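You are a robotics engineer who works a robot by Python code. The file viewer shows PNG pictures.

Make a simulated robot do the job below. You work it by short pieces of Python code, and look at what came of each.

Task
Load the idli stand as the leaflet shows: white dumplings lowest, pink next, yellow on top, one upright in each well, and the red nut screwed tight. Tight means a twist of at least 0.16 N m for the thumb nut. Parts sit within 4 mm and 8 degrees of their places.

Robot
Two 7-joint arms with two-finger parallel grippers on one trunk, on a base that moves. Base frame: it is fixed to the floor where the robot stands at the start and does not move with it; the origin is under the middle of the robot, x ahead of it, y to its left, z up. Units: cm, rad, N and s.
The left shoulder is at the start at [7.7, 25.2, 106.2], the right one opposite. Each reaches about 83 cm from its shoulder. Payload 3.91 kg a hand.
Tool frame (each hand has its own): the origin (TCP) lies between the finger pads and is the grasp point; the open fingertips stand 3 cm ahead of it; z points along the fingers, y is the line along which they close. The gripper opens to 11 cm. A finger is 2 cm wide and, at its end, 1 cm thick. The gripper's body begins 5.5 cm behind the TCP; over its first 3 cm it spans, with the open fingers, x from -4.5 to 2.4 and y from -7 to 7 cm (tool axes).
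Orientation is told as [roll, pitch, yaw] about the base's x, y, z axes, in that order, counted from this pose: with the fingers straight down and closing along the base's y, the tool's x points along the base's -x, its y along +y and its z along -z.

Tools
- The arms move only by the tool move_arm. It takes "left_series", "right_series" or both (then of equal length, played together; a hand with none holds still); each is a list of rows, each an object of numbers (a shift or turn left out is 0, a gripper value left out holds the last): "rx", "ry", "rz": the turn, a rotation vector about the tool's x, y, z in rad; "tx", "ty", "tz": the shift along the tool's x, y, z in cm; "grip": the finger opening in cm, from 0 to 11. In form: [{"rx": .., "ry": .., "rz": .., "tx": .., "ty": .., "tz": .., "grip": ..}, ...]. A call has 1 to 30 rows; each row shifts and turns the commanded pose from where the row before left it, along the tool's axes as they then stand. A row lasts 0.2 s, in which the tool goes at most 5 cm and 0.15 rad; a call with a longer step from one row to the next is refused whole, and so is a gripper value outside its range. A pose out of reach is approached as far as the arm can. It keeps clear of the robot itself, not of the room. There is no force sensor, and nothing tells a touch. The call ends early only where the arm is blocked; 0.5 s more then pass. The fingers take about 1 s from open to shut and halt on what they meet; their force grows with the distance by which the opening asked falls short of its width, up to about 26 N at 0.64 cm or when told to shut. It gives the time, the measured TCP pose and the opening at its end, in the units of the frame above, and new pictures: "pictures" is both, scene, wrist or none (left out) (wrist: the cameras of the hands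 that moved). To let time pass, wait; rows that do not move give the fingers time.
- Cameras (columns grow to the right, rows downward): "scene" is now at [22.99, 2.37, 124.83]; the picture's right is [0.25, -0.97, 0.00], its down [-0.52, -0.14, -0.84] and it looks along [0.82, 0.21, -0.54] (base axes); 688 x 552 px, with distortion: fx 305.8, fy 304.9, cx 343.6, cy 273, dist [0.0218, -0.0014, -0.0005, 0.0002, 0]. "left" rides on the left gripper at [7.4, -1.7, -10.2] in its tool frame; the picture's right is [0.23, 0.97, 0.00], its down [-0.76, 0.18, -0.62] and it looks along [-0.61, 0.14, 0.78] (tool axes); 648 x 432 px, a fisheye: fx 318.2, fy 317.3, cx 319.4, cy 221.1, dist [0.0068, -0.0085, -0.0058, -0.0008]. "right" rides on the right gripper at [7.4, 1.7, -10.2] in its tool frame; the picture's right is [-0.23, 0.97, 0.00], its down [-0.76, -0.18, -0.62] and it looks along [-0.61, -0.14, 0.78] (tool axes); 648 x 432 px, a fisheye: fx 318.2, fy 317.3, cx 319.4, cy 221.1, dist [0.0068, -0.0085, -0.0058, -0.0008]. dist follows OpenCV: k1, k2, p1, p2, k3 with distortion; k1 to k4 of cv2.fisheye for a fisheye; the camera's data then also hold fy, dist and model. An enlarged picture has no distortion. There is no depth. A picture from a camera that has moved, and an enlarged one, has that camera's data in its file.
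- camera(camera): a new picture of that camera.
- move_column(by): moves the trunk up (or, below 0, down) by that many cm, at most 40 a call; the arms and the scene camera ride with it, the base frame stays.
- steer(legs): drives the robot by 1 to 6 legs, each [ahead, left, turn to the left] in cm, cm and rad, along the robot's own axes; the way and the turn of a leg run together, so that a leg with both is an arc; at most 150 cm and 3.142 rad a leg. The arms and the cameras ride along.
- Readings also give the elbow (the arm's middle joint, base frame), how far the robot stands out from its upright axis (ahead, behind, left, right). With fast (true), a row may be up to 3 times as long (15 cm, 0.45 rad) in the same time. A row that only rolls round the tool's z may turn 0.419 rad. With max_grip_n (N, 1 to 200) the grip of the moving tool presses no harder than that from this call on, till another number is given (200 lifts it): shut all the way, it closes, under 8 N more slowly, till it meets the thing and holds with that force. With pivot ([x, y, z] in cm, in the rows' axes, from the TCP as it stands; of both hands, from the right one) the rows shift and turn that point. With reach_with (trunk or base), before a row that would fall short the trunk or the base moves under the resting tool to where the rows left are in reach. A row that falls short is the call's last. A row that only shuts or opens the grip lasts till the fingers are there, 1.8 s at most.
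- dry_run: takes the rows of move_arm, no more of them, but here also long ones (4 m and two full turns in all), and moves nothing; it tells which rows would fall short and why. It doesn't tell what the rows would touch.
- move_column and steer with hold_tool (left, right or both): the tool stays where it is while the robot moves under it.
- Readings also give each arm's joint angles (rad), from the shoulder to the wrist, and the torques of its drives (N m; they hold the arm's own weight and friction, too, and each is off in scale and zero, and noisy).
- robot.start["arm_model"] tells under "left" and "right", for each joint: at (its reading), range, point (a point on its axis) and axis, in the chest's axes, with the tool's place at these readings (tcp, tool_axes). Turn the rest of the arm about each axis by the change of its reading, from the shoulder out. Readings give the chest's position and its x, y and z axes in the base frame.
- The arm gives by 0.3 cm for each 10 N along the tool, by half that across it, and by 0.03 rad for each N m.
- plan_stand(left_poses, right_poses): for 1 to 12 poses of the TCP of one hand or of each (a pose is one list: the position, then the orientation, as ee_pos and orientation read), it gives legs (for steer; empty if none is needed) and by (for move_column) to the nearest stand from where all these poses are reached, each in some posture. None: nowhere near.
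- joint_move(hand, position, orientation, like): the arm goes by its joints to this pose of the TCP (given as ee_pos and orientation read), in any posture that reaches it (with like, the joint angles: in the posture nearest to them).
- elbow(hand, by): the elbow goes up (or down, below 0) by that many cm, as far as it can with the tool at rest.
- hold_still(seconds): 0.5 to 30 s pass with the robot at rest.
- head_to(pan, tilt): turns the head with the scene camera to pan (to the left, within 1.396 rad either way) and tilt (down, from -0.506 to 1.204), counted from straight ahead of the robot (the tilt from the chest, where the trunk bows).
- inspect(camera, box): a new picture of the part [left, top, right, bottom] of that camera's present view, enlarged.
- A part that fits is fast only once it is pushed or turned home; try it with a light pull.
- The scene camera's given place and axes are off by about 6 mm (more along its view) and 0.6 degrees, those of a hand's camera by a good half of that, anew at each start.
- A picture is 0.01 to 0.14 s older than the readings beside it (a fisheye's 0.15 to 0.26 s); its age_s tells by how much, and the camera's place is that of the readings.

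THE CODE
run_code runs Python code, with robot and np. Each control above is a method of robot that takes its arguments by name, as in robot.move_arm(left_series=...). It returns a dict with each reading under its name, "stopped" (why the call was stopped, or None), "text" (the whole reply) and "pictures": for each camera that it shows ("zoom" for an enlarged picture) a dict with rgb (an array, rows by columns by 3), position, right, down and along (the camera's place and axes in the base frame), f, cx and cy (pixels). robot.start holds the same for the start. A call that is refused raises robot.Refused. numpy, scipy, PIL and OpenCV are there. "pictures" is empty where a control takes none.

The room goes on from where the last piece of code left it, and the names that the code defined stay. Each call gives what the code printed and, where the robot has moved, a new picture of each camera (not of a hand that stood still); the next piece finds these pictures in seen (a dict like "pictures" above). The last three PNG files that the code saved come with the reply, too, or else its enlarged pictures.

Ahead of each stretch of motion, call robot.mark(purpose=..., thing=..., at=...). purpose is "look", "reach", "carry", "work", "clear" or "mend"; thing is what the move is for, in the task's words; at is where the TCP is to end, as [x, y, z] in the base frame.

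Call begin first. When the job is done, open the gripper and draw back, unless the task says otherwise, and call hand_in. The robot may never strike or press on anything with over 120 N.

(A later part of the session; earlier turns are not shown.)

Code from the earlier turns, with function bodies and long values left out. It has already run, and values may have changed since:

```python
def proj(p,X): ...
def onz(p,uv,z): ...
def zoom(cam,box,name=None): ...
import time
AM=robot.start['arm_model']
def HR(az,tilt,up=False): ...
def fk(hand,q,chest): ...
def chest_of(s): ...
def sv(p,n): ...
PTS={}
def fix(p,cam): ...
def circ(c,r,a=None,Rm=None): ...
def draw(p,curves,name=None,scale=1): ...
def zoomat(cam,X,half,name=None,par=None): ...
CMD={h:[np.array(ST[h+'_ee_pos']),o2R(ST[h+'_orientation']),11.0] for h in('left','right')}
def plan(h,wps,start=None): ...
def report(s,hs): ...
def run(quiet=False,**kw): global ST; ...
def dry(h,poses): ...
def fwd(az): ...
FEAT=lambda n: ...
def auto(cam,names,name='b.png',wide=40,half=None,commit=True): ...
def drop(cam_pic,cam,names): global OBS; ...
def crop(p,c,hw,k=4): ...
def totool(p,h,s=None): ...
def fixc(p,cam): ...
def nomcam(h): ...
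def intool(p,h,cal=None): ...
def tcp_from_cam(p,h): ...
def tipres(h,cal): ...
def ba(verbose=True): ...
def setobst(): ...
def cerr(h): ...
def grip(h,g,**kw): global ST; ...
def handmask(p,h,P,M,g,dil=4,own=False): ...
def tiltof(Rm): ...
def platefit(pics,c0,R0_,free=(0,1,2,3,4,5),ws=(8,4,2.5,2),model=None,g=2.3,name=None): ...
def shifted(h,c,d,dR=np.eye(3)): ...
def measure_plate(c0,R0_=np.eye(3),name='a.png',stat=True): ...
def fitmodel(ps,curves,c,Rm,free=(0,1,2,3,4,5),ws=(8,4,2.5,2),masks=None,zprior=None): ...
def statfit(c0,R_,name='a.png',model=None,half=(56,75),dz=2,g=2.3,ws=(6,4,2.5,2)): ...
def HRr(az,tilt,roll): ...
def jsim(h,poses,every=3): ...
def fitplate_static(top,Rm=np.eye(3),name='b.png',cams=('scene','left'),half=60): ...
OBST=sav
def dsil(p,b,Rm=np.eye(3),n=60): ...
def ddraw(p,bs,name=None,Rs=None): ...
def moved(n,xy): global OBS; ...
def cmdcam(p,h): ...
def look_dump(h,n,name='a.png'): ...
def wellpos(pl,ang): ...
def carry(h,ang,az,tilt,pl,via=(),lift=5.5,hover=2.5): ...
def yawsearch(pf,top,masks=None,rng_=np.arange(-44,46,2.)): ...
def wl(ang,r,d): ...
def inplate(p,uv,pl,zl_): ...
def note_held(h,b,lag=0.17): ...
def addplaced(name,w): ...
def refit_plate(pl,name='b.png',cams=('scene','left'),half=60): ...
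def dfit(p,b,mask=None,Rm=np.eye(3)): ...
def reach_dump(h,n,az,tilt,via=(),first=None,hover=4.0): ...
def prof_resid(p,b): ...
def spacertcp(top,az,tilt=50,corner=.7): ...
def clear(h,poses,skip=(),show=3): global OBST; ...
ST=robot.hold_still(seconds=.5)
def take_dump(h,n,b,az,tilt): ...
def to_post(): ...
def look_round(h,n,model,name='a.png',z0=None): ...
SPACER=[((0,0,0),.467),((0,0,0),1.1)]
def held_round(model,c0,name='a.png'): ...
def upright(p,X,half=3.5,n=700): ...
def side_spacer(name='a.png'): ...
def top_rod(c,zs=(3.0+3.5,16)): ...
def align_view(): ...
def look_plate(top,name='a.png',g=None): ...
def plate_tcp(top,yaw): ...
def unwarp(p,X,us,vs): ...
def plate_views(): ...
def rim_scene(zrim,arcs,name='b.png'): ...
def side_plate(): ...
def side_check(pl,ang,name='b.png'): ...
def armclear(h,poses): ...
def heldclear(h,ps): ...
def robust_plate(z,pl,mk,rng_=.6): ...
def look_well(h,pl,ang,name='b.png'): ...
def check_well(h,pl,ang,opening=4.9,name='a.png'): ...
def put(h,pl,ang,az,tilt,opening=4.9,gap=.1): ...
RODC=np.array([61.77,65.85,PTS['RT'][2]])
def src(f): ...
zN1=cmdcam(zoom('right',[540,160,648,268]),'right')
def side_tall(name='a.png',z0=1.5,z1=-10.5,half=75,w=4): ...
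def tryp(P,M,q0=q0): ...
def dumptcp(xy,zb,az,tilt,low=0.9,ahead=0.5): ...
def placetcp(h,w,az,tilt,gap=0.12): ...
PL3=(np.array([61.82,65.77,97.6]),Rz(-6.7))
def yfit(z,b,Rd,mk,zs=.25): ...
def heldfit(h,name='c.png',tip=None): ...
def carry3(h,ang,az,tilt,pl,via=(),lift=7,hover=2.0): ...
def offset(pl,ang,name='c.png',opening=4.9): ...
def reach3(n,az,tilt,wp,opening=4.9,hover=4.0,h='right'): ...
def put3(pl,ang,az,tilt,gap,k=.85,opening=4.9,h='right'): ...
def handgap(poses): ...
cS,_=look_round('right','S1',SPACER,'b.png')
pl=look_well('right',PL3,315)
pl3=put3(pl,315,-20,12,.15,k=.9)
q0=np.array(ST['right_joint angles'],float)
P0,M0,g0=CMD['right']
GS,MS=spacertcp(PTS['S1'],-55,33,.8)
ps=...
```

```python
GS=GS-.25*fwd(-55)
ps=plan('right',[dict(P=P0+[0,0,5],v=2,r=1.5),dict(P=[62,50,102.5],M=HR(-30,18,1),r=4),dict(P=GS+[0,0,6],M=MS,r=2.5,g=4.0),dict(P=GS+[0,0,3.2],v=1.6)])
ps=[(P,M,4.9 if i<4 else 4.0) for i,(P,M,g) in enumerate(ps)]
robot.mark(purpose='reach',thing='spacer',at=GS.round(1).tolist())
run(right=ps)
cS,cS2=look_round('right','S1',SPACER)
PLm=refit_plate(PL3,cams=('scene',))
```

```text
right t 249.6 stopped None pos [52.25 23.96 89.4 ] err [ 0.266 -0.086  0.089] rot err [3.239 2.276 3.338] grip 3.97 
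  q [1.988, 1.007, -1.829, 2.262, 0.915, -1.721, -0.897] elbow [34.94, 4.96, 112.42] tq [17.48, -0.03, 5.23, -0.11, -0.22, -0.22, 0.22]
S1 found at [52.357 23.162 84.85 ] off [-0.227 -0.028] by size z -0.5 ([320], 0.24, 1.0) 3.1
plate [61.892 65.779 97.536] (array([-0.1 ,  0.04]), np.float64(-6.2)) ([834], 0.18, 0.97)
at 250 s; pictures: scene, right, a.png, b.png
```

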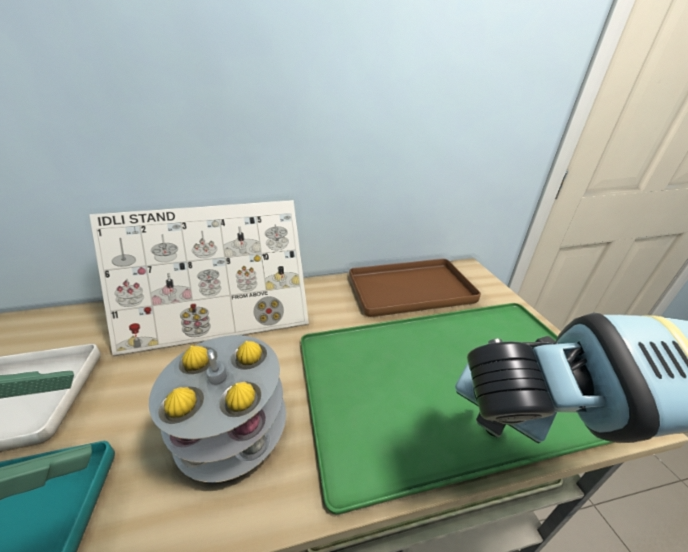

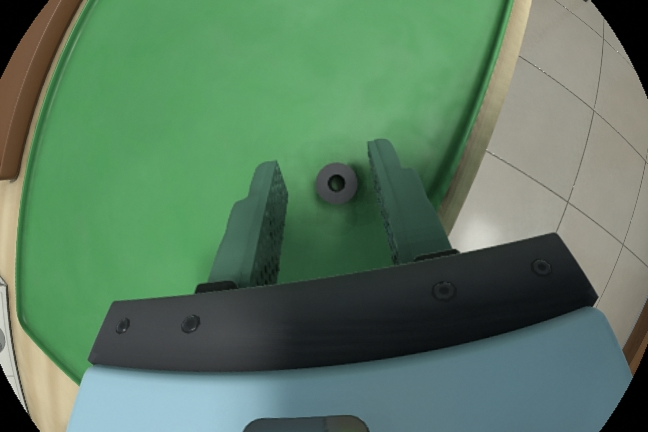

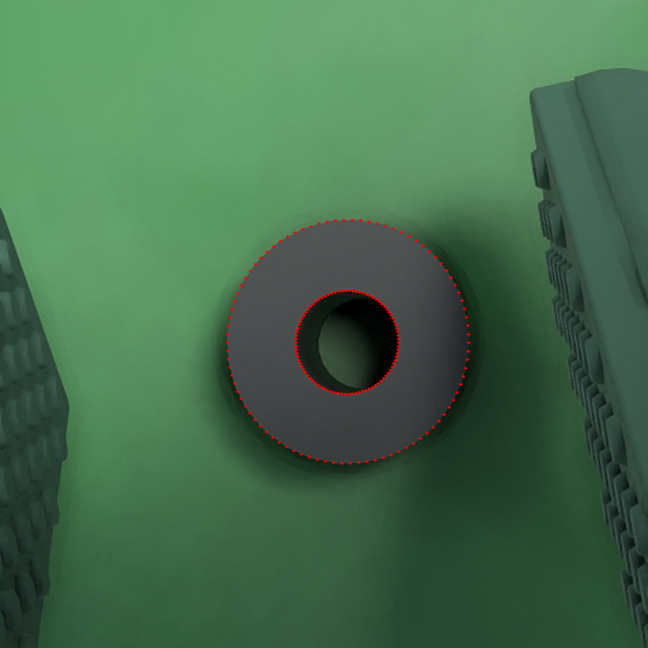

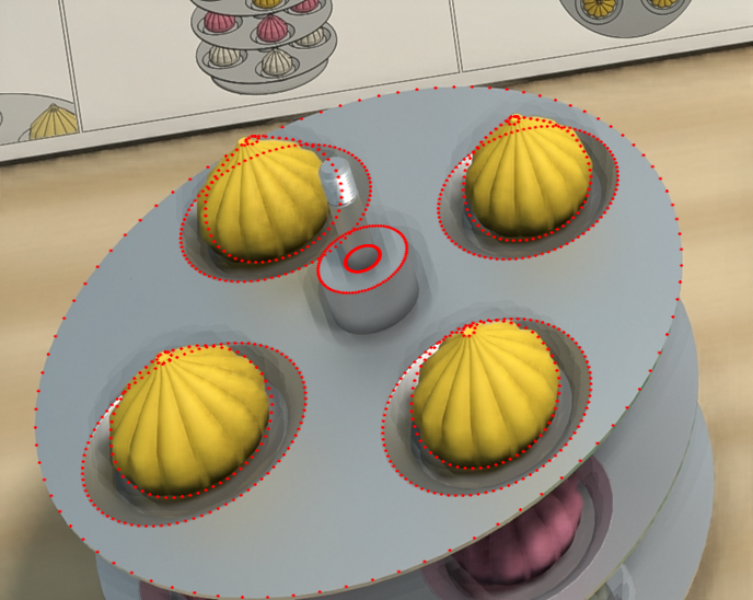

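```python
GS,MS=spacertcp(cS+[0,0,-.15],-55,33,.8);GS=GS-.25*fwd(-55)
run(right=plan('right',[dict(P=GS+[0,0,1],v=1.3),dict(P=GS,v=.9)]))
grip('right',0,max_grip_n=200);time.sleep(.3)
SH=held_round(SPACER,cS+[0,0,-.2]);OBST.pop('S1',None)
P,M,g=CMD['right'];print(P+M@SH)
M8=HR(10,33,1);T8=RODC+[0,0,2.6+.9]-M8@SH
ps=plan('right',[dict(P=P+[0,0,6],v=2.5,r=3),dict(P=[60,50,T8[2]+.5],M=HR(-5,33,1),r=6),dict(P=T8+[0,-2,.4],M=M8,r=1.5),dict(P=T8,v=1.2)])
print(len(ps),T8);clear('right',ps[2:],show=3);jsim('right',ps);dry('right',ps)
```

```text
right t 250.7 stopped None pos [51.79 23.94 86.04] err [ 0.033 -0.079  0.079] rot err [-0.709 -2.544  2.429] grip 3.97 
  q [1.934, 0.99, -1.888, 2.239, 0.829, -1.672, -0.852] elbow [35.2, 4.86, 111.13] tq [17.08, 0.38, 5.07, 0.1, -0.16, -0.13, 0.24]
right grip 2.0 t 251.4 None
top in hand [ 0.205 -0.052  1.675] ([253], 0.23, 0.99)
[52.421 23.16  84.668]
16 [ 60.711  65.611 106.212]
 clearance [(('fingers', 'rod'), (1.73, 13)), (('fingers', 'y315t'), (5.41, 11)), (('fingers', 'y135t'), (5.52, 13))] [(('body', 'y225t'), (9.78, 13)), (('body', 'rod'), (9.9, 13)), (('body', 'y135t'), (10.5, 13))]
 model: margin 0.21 lowest elbow 112.2 miss 0.0 end q [ 2.24  0.03 -1.56  1.6   1.21 -1.48 -1.73]
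every row is in reach
at 251 s; pictures: scene, right, a.png
```

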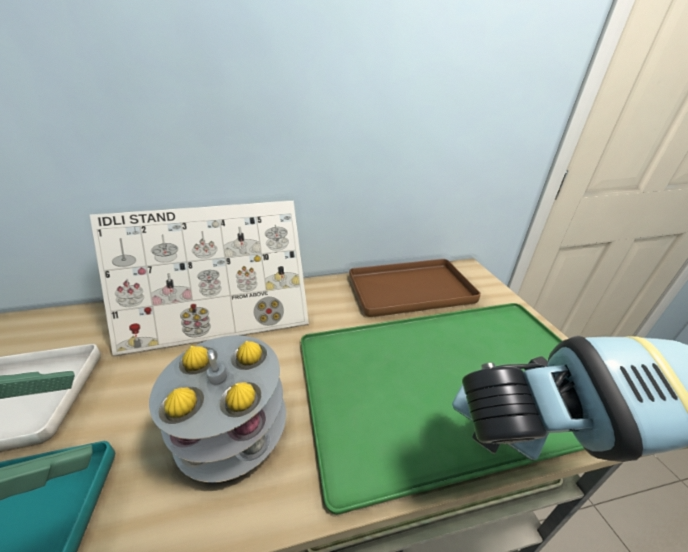

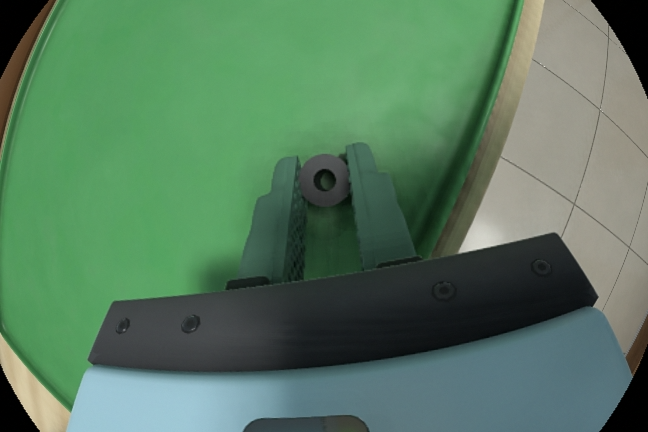

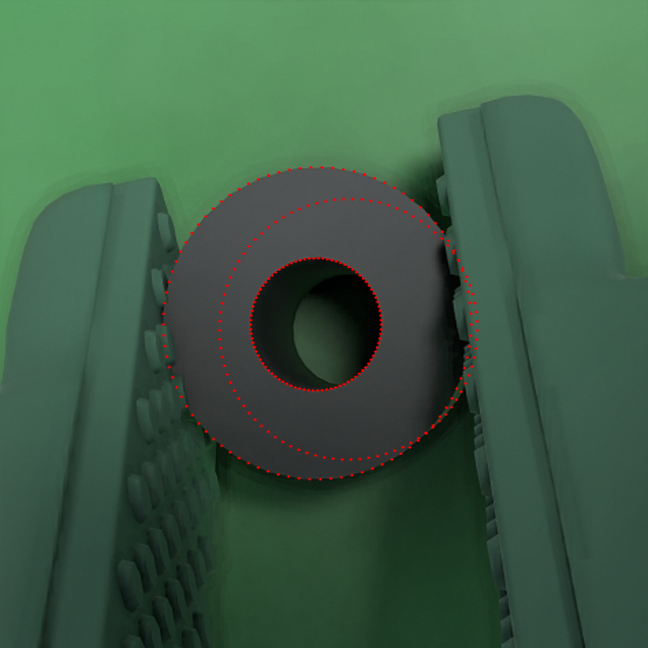

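```python
robot.mark(purpose='carry',thing='spacer',at=(T8-[0,0,4.7]).round(1).tolist())
run(right=ps);time.sleep(.3)
def bore_view(gap,name='b.png'):
    P,M,g=CMD['right'];c=P+M@SH;z=cmdcam(zoom('right',[297,153,351,207]),'right')
    z['rgb']=np.clip(255*(z['rgb']/255.)**.7,0,255).astype(np.uint8)
    draw(z,[circ(c,.467),circ(c-[0,0,2.6],.467),circ(c-[0,0,2.6+gap],.3)],name)
    for e in np.eye(3)[:2]: print('1 mm along',e,'is',proj(z,c-[0,0,2.6+gap]+.1*e)-proj(z,c-[0,0,2.6+gap]),'px')
    print('axis pixel',proj(z,c-[0,0,2.6+gap]));return z
def side_zoom(name='a.png',up=3.5,dn=-2.5,w=3):
    X=PTS['RT'];z=fix(zoomat('left',X+[0,0,(up+dn)/2],54),'left');im,r,D=unwarp(z,X,np.arange(-w,w,.01),np.arange(up,dn,-.01));sv(im,name);return im
side_zoom();bore_view(.9);
```

```text
right t 255.0 stopped None pos [ 60.85  65.8  106.21] err [ 0.139  0.189 -0.002] rot err [ 2.143  2.363 -1.309] grip 2.0 
  q [2.244, 0.03, -1.548, 1.595, 1.216, -1.491, -1.731] elbow [47.44, 33.34, 120.88] tq [24.41, 1.72, 6.56, -2.53, -0.36, 0.24, 0.3]
1 mm along [1. 0. 0.] is [ -0.153 -14.766] px
1 mm along [0. 1. 0.] is [-14.596   0.244] px
axis pixel [382.755 339.608]
at 255 s; pictures: scene, right, a.png, b.png
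```

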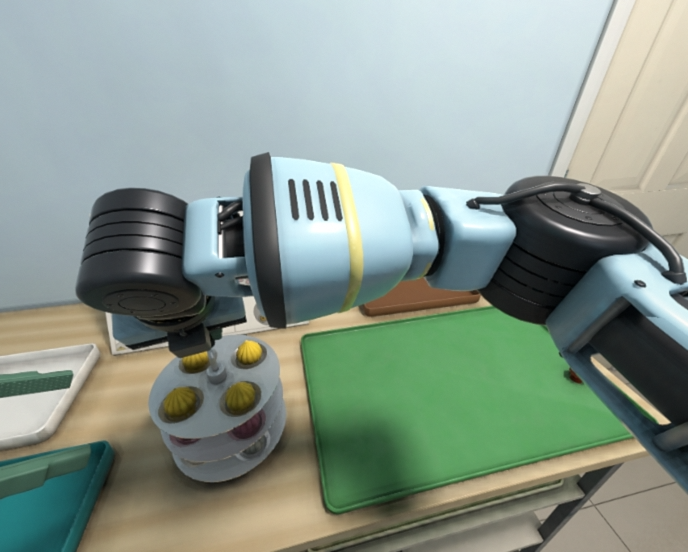

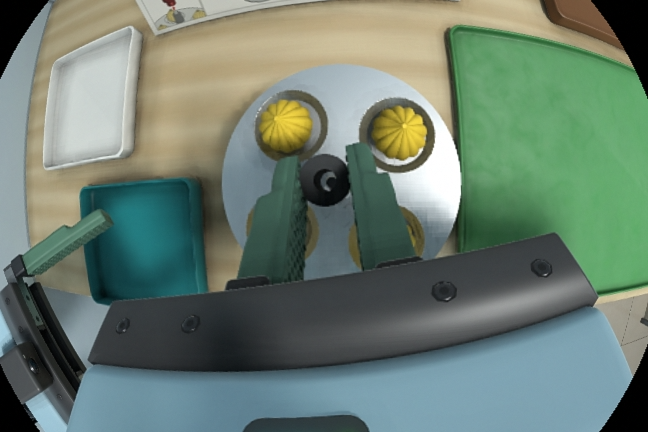

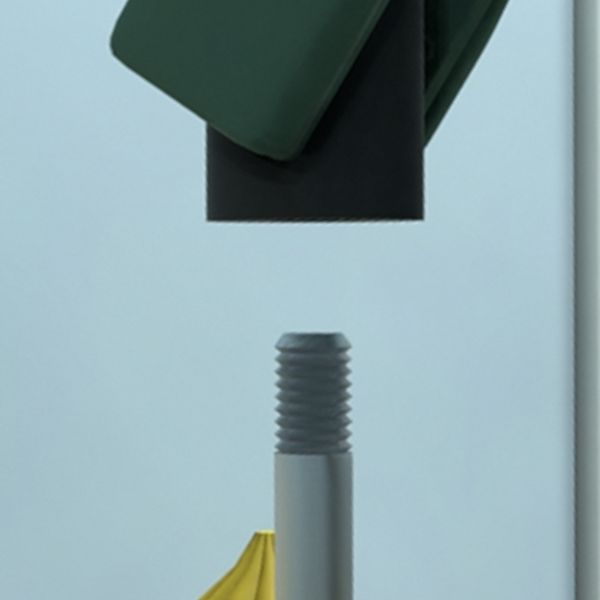

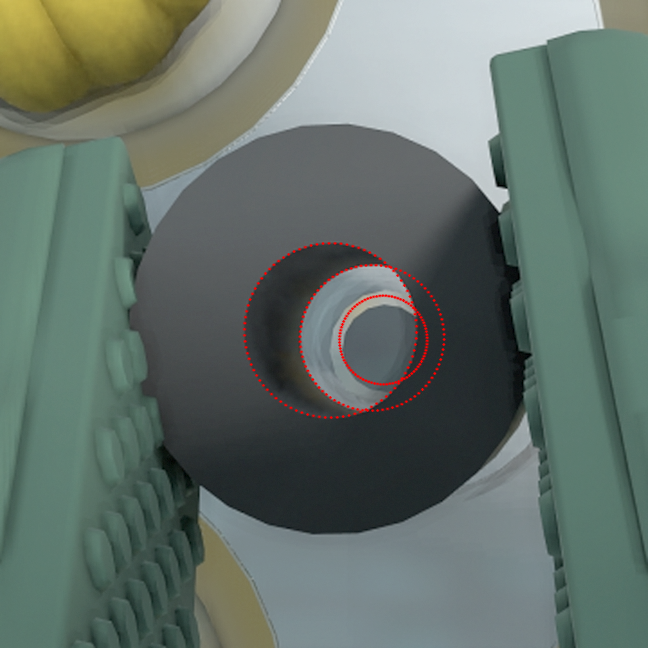

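```python
P,M,g=CMD['right']
run(right=plan('right',[dict(P=P+[-.02,0,-.8],v=.8)]));time.sleep(.3)
side_zoom();bore_view(.3);
```

```text
right t 255.9 stopped None pos [ 60.86  65.62 105.45] err [0.169 0.009 0.038] rot err [2.134 2.37  5.691] grip 2.0 
  q [2.231, 0.033, -1.559, 1.606, 1.201, -1.48, -1.73] elbow [47.6, 33.0, 120.44] tq [24.13, 0.87, 6.89, -2.23, -0.29, 0.19, 0.2]
1 mm along [1. 0. 0.] is [ -0.164 -15.316] px
1 mm along [0. 1. 0.] is [-15.133   0.254] px
axis pixel [375.287 338.285]
at 256 s; pictures: scene, right, a.png, b.png
```

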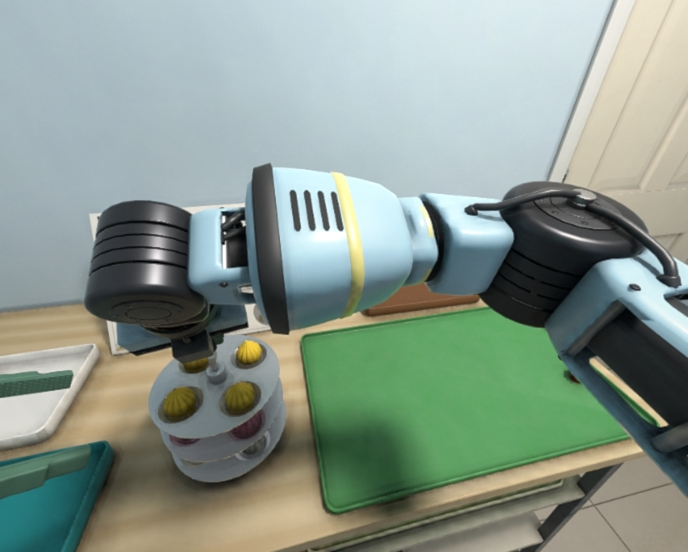

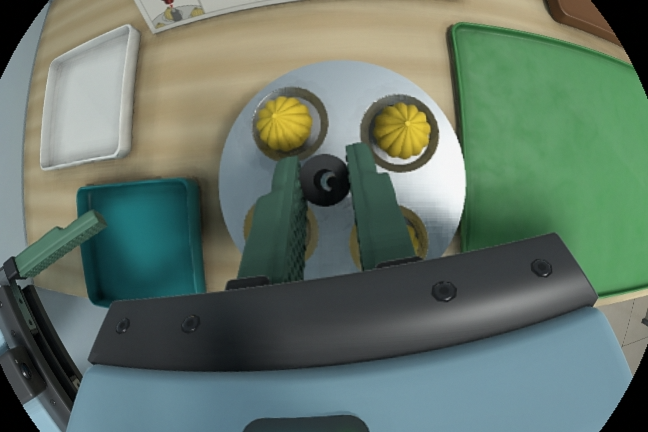

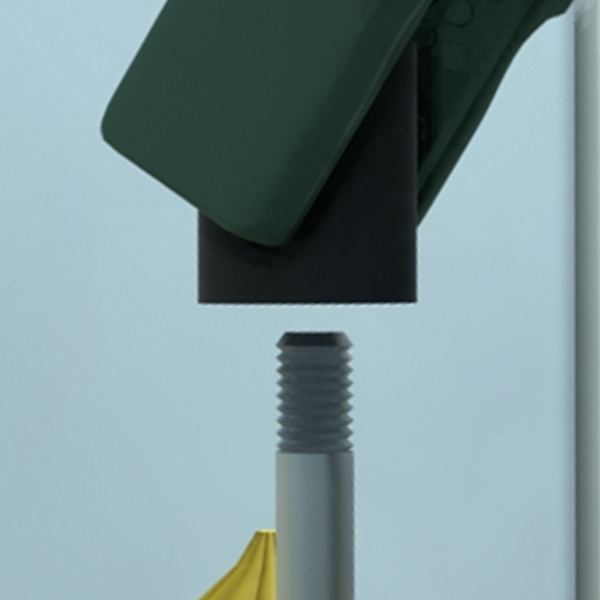

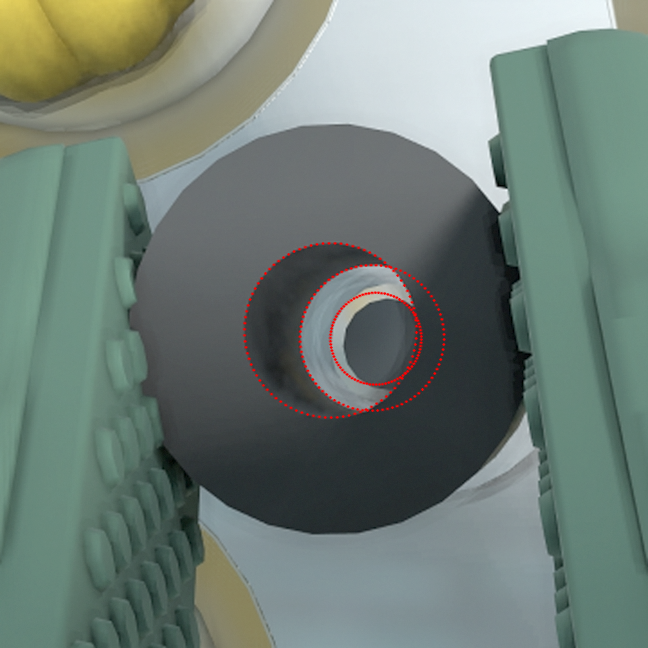

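```python
P,M,g=CMD['right']
run(right=plan('right',[dict(P=P+[-.03,-.06,-.25],v=.3),dict(P=P+[-.03,-.06,-1.3],v=.55)]));time.sleep(.3)
side_zoom(up=2,dn=-5);bore_view(-1.0);
```

```text
right t 256.8 stopped None pos [ 60.58  65.75 104.24] err [-0.081  0.199  0.128] rot err [3.787 2.665 6.779] grip 2.01 
  q [2.211, 0.035, -1.574, 1.618, 1.18, -1.47, -1.714] elbow [47.91, 32.96, 119.71] tq [23.68, 0.84, 6.7, -1.93, -0.4, 0.2, 0.24]
1 mm along [1. 0. 0.] is [ -0.192 -16.663] px
1 mm along [0. 1. 0.] is [-16.444   0.279] px
axis pixel [357.034 335.052]
at 257 s; pictures: scene, right, a.png, b.png
```

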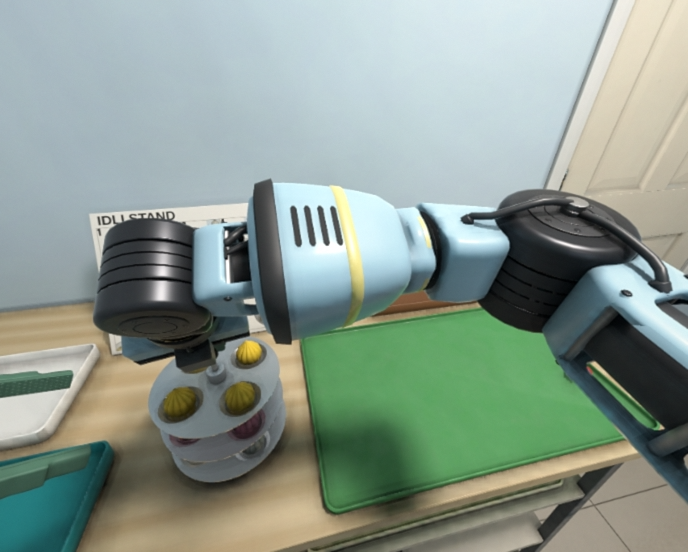

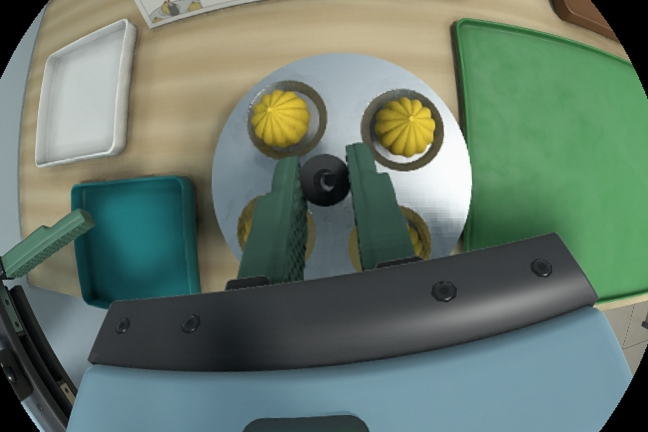

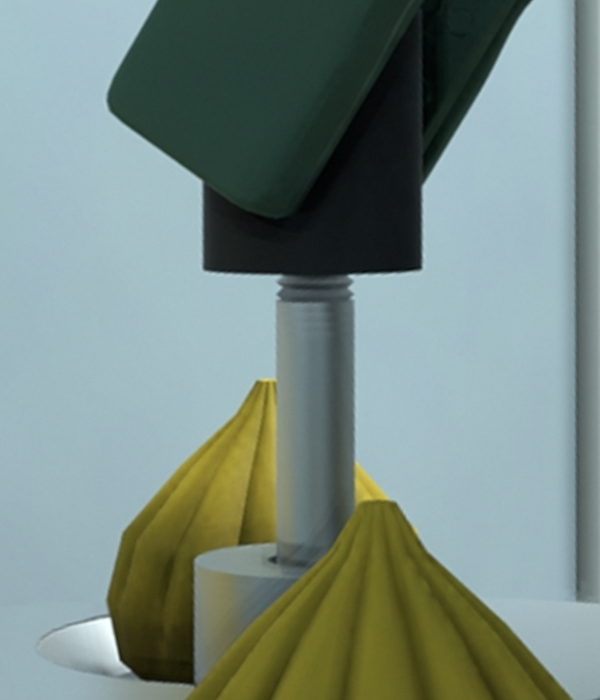

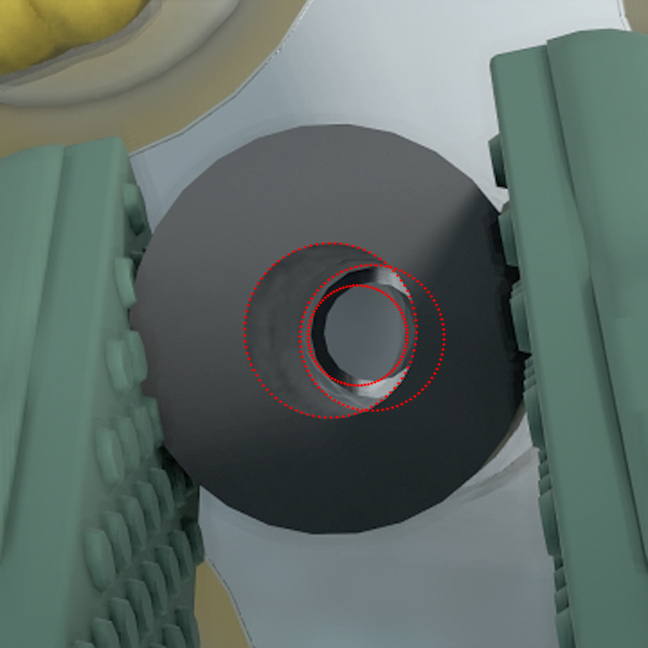

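```python
P,M,g=CMD['right']
run(right=plan('right',[dict(P=P+[.01,-.05,-2.2],v=1.1),dict(P=P+[.01,-.06,-2.8],v=.6)]));time.sleep(.2)
side_zoom(up=2,dn=-5)
robot.mark(purpose='clear',thing='spacer',at=(P+[-1,0,2]).round(1).tolist())
grip('right',4.2);time.sleep(.3)
side_zoom('b.png',up=2,dn=-5);sv(zoom('right',[272,128,380,236]),'c.png')
```

```text
right t 258.0 stopped None pos [ 60.58  65.64 101.29] err [-0.091  0.149 -0.022] rot err [3.31  0.545 4.238] grip 2.01 
  q [2.168, 0.038, -1.609, 1.637, 1.131, -1.443, -1.684] elbow [48.0, 32.97, 118.08] tq [24.39, 1.36, 6.5, -2.13, -0.12, 0.06, 0.15]
right grip 4.18 t 258.8 None
at 259 s; pictures: scene, right, a.png, b.png, c.png
```

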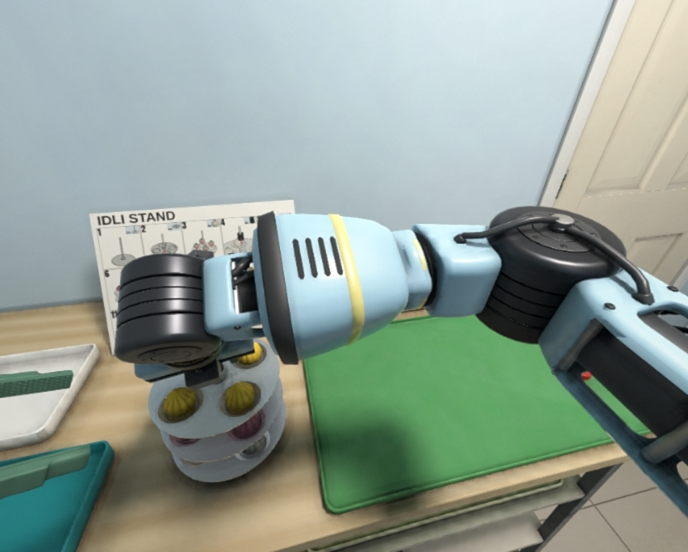

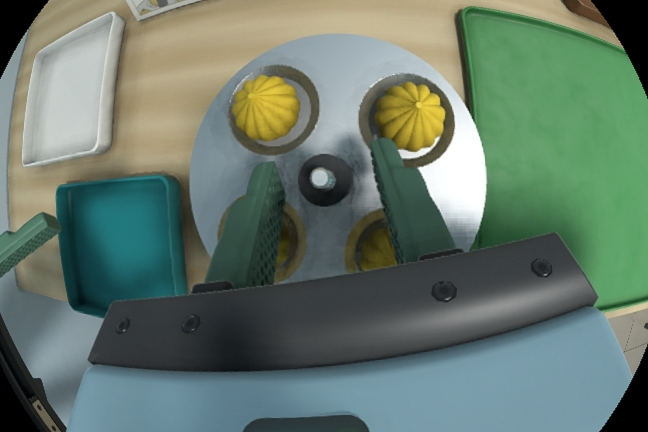

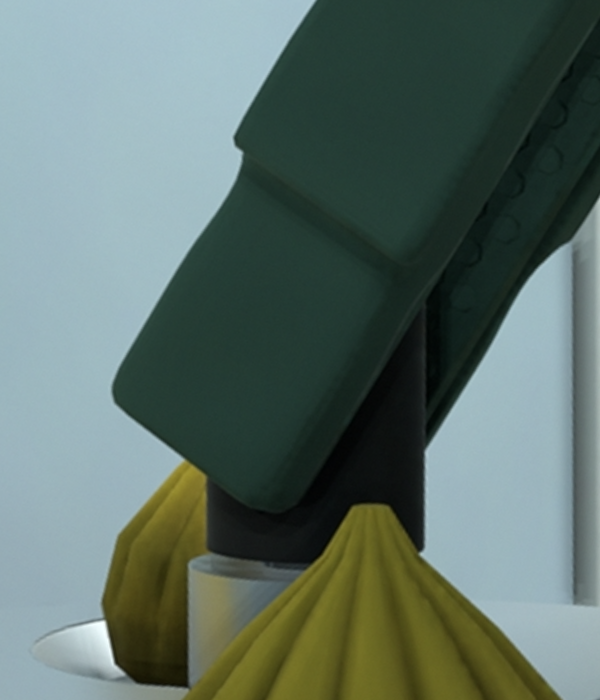

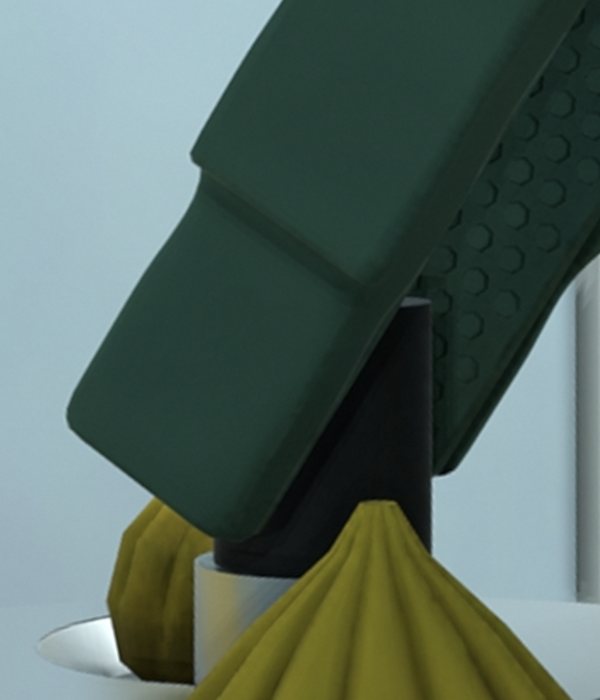

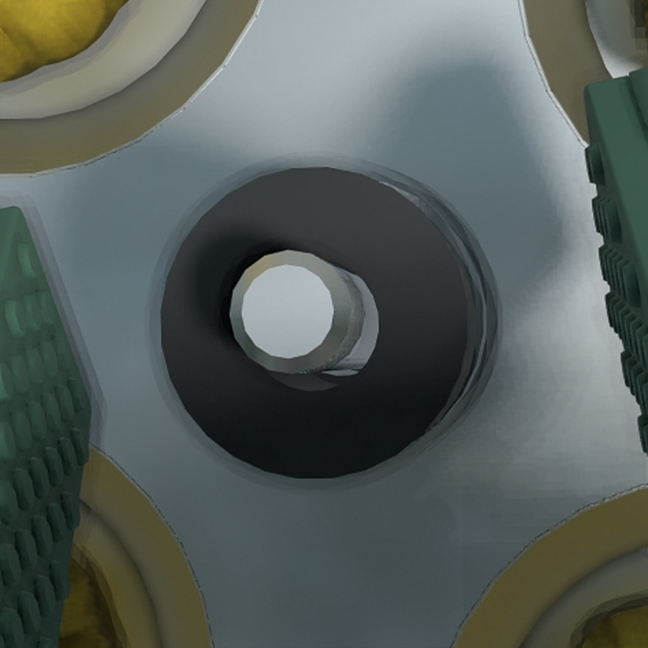

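```python
OBST['sp3']=[PTS['RT'][:2].copy(),1.2,95,100.2]
q0=np.array(ST['right_joint angles'],float);ch=chest_of(ST)
for az in(-50,-30,-10):
    print('pick',az,tryp(np.r_[PTS['N'][:2],86.0],HR(az,0,1),q0))
for az in(20,40,55):
    for zz in(104,106.5): print('rod',az,zz,tryp(np.r_[RODC[:2],zz],HR(az,0,1),q0))
T=np.r_[RODC[:2],104.0];sw=[(T,HR(az,0,1),4.6) for az in range(-180,180,15)];print('sweep: left hand',handgap(sw));clear('right',sw,skip=('rod','sp3'))
print(AM['right']['point'][-1] if 'point' in AM['right'] else AM['right'].keys())
p,m,pts,ax=fk('right',q0,ch);print('j7 axis vs tool z',m.T@ax[6],m.T@(pts[6]-p))
```

```text
pick -50 (0.59, 0.0, array([ 1.71,  1.22, -1.39,  1.31,  1.5 , -1.42, -2.19]), 109.9)
pick -30 (0.46, 0.0, array([ 1.71,  1.22, -1.4 ,  1.31,  1.5 , -1.42, -2.54]), 109.9)
pick -10 (0.11, 0.0, array([ 1.73,  1.22, -1.42,  1.31,  1.5 , -1.41, -2.89]), 110.1)
rod 20 104 (0.26, 0.0, array([ 2.21, -0.15, -1.54,  1.01,  1.72, -1.66, -2.33]), 119.7)
rod 20 106.5 (0.24, 0.0, array([ 2.25, -0.16, -1.53,  0.98,  1.75, -1.7 , -2.35]), 121.1)
rod 40 104 (0.26, 0.0, array([ 2.2 , -0.15, -1.53,  1.01,  1.7 , -1.67, -2.68]), 119.5)
rod 40 106.5 (0.24, 0.0, array([ 2.24, -0.16, -1.51,  0.98,  1.73, -1.71, -2.7 ]), 120.8)
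rod 55 104 (0.06, 0.0, array([ 2.19, -0.15, -1.51,  1.01,  1.69, -1.68, -2.94]), 119.2)
rod 55 106.5 (0.05, 0.0, array([ 2.24, -0.16, -1.49,  0.98,  1.71, -1.72, -2.96]), 120.6)
sweep: left hand 8.7
 clearance [(('fingers', 'y135t'), (2.38, 16)), (('fingers', 'y45t'), (2.42, 19)), (('fingers', 'y225t'), (2.42, 22))] [(('body', 'y45t'), (10.65, 23)), (('body', 'y225t'), (10.65, 23)), (('body', 'y135t'), (10.65, 17))]
[13.77, 7.05, 34.08]
j7 axis vs tool z [0. 0. 1.] [ -0.002  -0.005 -13.498]
at 259 s; pictures: none, as the robot has not moved
```

```python
P0,M0,g0=CMD['right'];AZN=-35;MN=HR(AZN,0,1);GN=np.r_[PTS['N'][:2],86.0]
ps=plan('right',[dict(P=P0+[-.3,0,4.8],v=2,r=1.2),dict(P=[60,54,105],M=HR(3,27,1),r=4),dict(P=GN+[0,1,7],M=MN,r=2.5,g=4.9),dict(P=GN+[0,0,3.5],v=1.6)])
ps=[(P,M,4.2 if i<5 else 4.9) for i,(P,M,g) in enumerate(ps)]
print(len(ps));clear('right',ps,show=4);clear('right',[(GN,MN,4.9)],skip=('N',));jsim('right',ps);dry('right',ps)
```

```text
22
 clearance [(('fingers', 'sp3'), (0.91, 0)), (('fingers', 'rod'), (1.59, 2)), (('fingers', 'N'), (1.81, 21)), (('fingers', 'y135t'), (2.22, 0))] [(('body', 'y225t'), (6.96, 0)), (('body', 'rod'), (7.48, 0)), (('body', 'y135t'), (7.99, 0)), (('body', 'sp3'), (8.07, 0))]
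 clearance [(('fingers', 'table'), (0.75, 0)), (('fingers', 'rim87'), (0.93, 0)), (('fingers', 'rim88'), (1.01, 0))] [(('body', 'rim82'), (8.15, 0)), (('body', 'rim83'), (8.15, 0)), (('body', 'rim84'), (8.15, 0))]
 model: margin 0.44 lowest elbow 112.6 miss 0.0 end q [ 1.95  1.25 -1.63  1.34  1.58 -1.44 -2.44]
every row is in reach
at 259 s; pictures: scene
```

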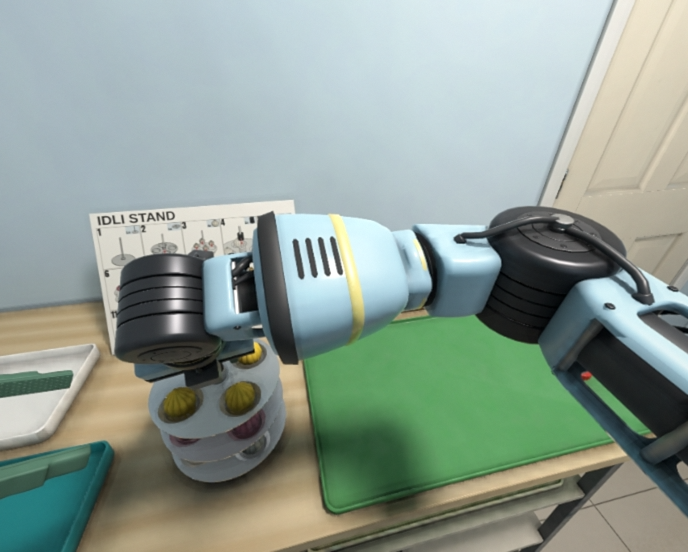

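```python
AZN=-45;MN=HR(AZN,0,1)
ps=plan('right',[dict(P=P0+[-.3,0,4.8],v=2,r=1.2),dict(P=[60,54,105],M=HR(3,27,1),r=4),dict(P=GN+[0,1,7],M=MN,r=2.5,g=4.9),dict(P=GN+[0,0,3.5],v=1.6)])
ps=[(P,M,4.2 if i<5 else 4.9) for i,(P,M,g) in enumerate(ps)]
clear('right',[(GN,MN,4.9)],skip=('N',))
robot.mark(purpose='reach',thing='red nut',at=GN.round(1).tolist())
run(right=ps);time.sleep(.3)
par=robot.camera(camera='right')['pictures']['right'];u=proj(cmdcam(par,'right'),PTS['N']-[0,0,1]);zN=cmdcam(zoom('right',[u[0]-54,u[1]-54,u[0]+54,u[1]+54]),'right')
c=PTS['N'];draw(zN,[circ(c,1.68),circ(c-[0,0,1.3],1.68),circ(c-[0,0,2.6],1.0)],'a.png')
side_zoom('b.png',up=2,dn=-5);
zs=fix(zoomat('scene',PTS['RT']-[0,0,1],28),'scene');sv(zs,'c.png')
```

```text
clearance [(('fingers', 'table'), (0.75, 0)), (('fingers', 'rim87'), (1.14, 0)), (('fingers', 'rim86'), (1.31, 0))] [(('body', 'rim82'), (8.15, 0)), (('body', 'rim83'), (8.15, 0)), (('body', 'rim84'), (8.15, 0))]
right t 263.6 stopped None pos [58.53  0.52 89.51] err [-0.038 -0.029  0.01 ] rot err [-0.709  0.705  5.806] grip 4.9 
  q [1.934, 1.241, -1.618, 1.339, 1.573, -1.431, -2.274] elbow [28.05, 0.94, 112.81] tq [18.66, 1.34, 6.35, -0.92, 0.07, 0.09, 0.33]
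at 264 s; pictures: scene, right, a.png, b.png, c.png
```

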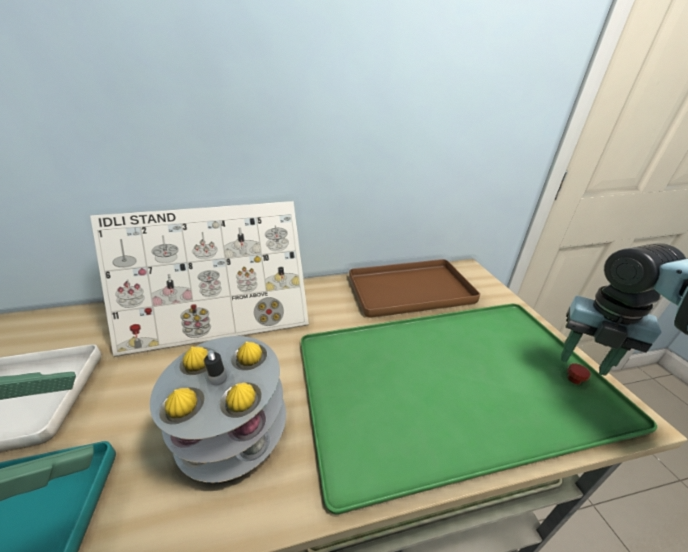

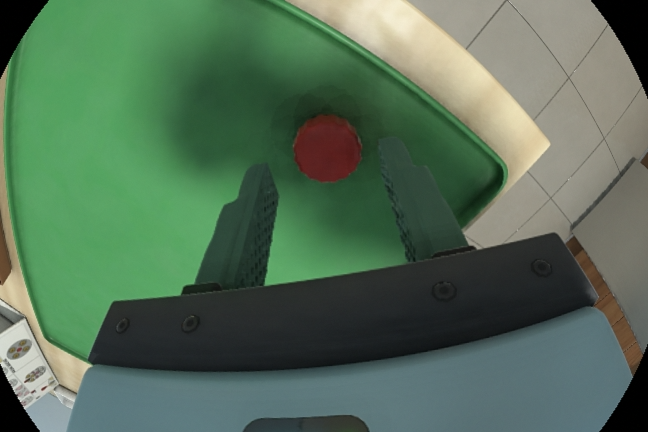

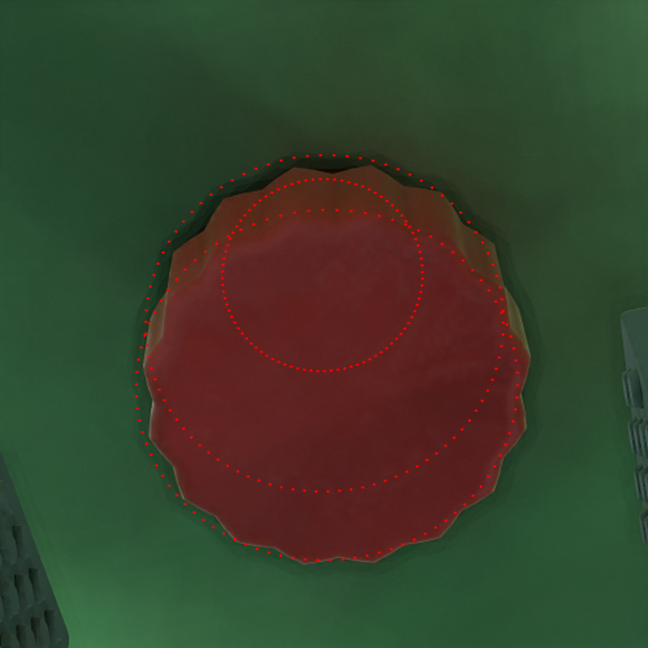

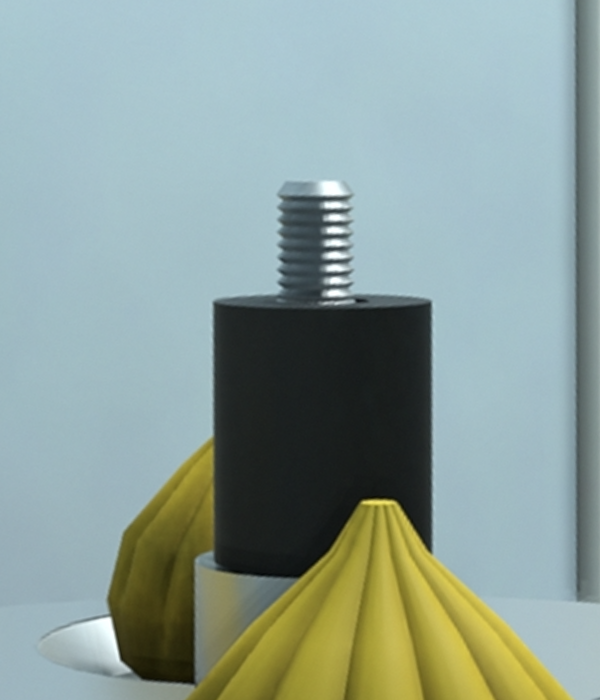

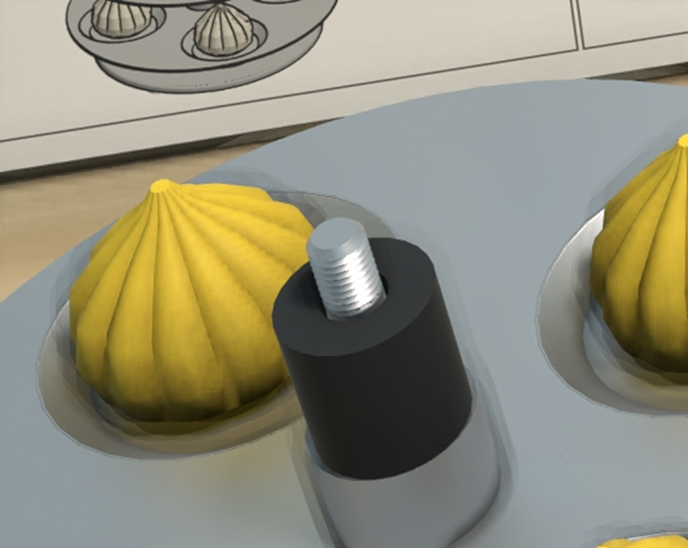

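```python
top=np.array([(144,367),(150,437),(183,498),(237,543),(303,563),(374,561),(441,537),(494,491),(526,427),(530,357)],float)
bot=np.array([(174,251),(224,198),(294,168),(371,166),(443,192),(494,243)],float)
def circfit(X):
    A=np.c_[2*X[:,:2],np.ones(len(X))];s=np.linalg.lstsq(A,(X[:,:2]**2).sum(1),rcond=None)[0];r=np.sqrt(s[2]+s[0]**2+s[1]**2);return s[:2],r,np.abs(np.linalg.norm(X[:,:2]-s[:2],axis=1)-r).max()
for zt in(84.5,84.7,84.9):
    print(zt,circfit(onz(zN,top,zt)),[ (h,circfit(onz(zN,bot,zt-h))[:2]) for h in(1.1,1.2,1.3)])
top1=np.array([(323,216),(376,223),(425,246),(461,282),(478,324),(475,368),(452,404),(411,426),(360,431)],float)
for zt in(84.5,84.7,84.9): print('earlier view',zt,circfit(onz(zN1,top1,zt)))
```

```text
84.5 (array([58.347,  0.696]), np.float64(1.7694434623263235), np.float64(0.012965414070605696)) [(1.1, (array([58.328,  0.719]), np.float64(1.7991793946489436))), (1.2, (array([58.301,  0.757]), np.float64(1.8106603068915776))), (1.3, (array([58.274,  0.795]), np.float64(1.8221412191302395)))]
84.7 (array([58.405,  0.614]), np.float64(1.745156350945025), np.float64(0.012787452773336927)) [(1.1, (array([58.383,  0.643]), np.float64(1.7762175701657683))), (1.2, (array([58.355,  0.681]), np.float64(1.7876984824090874))), (1.3, (array([58.328,  0.719]), np.float64(1.7991793946489436)))]
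84.9 (array([58.463,  0.533]), np.float64(1.7208692395647642), np.float64(0.012609491475494394)) [(1.1, (array([58.437,  0.567]), np.float64(1.7532557456849818))), (1.2, (array([58.41 ,  0.605]), np.float64(1.7647366579250505))), (1.3, (array([58.383,  0.643]), np.float64(1.7762175701657683)))]
earlier view 84.5 (array([58.209,  0.365]), np.float64(1.7806379495169076), np.float64(0.018177730689061367))
earlier view 84.7 (array([58.364,  0.485]), np.float64(1.7534908139595524), np.float64(0.017900597810806662))
earlier view 84.9 (array([58.518,  0.606]), np.float64(1.7263436784044892), np.float64(0.017623464933502087))
at 264 s; pictures: none, as the robot has not moved
```

```python
GN=np.array([58.43,0.58,86.1])
run(right=plan('right',[dict(P=GN+[0,0,1],v=1.4),dict(P=GN,v=.9)]));time.sleep(.3)
def nut_top(c,name='a.png'):
    z=cmdcam(zoom('right',[268,118,392,242]),'right');draw(z,[circ(c,1.74),circ(c-[0,0,1.15],1.77)],name);return z
zN2=nut_top(np.r_[GN[:2],84.78])
```

```text
right t 264.6 stopped None pos [58.4   0.54 86.14] err [-0.03 -0.04  0.04] rot err [-2.119 -0.713  5.805] grip 4.9 
  q [1.862, 1.227, -1.625, 1.321, 1.567, -1.353, -2.274] elbow [27.94, 1.29, 111.79] tq [18.29, 1.87, 6.0, -1.12, 0.03, 0.14, 0.26]
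at 265 s; pictures: scene, right, a.png
```

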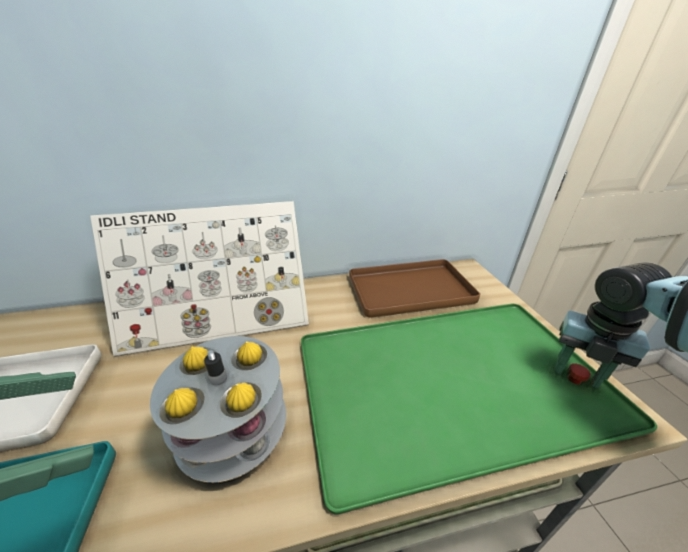

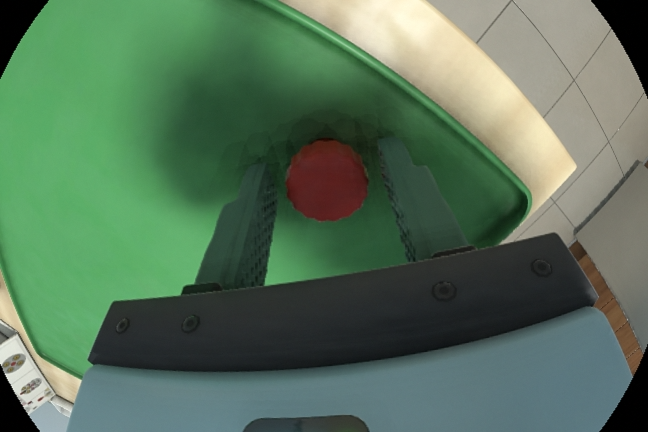

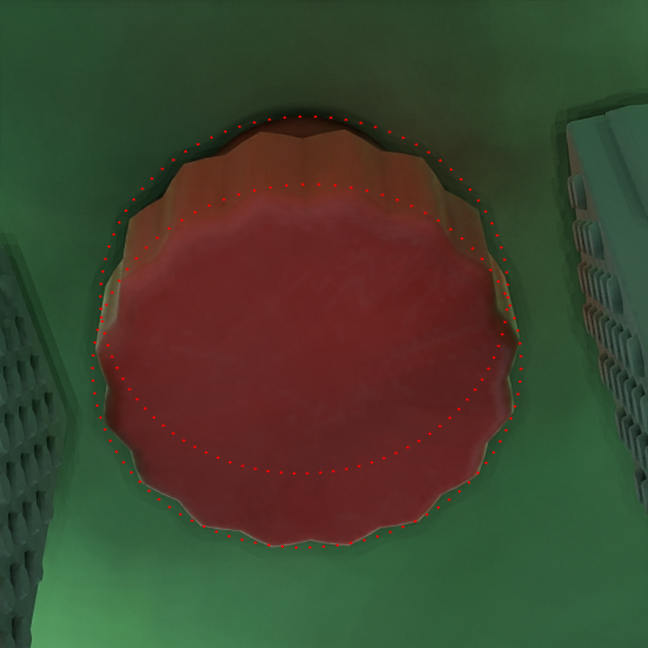

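```python
grip('right',0,max_grip_n=200);time.sleep(.3)
zN3=nut_top(np.r_[GN[:2],84.78]);OBST.pop('N',None)
P,M,g=CMD['right'];AZ0=42;T9=np.array([61.72,65.72,106.1]);M9=HR(AZ0,0,1)
ps=plan('right',[dict(P=P+[0,0,6],v=2.5,r=3),dict(P=[61,50,T9[2]+.9],M=HR(25,0,1),r=7),dict(P=T9+[0,0,1.2],M=M9,r=1.5),dict(P=T9,v=1.0)])
print(len(ps));clear('right',ps[2:],show=3);jsim('right',ps);dry('right',ps)
```

```text
right grip 3.23 t 265.4 None
21
 clearance [(('fingers', 'rod'), (1.68, 18)), (('fingers', 'sp3'), (2.9, 18)), (('fingers', 'y225t'), (5.45, 18))] [(('body', 'rod'), (10.18, 18)), (('body', 'sp3'), (11.4, 18)), (('body', 'y225t'), (12.75, 18))]
 model: margin 0.25 lowest elbow 112.5 miss 0.0 end q [ 2.2  -0.16 -1.48  0.98  1.68 -1.72 -2.73]
every row is in reach
at 265 s; pictures: scene, right, a.png
```

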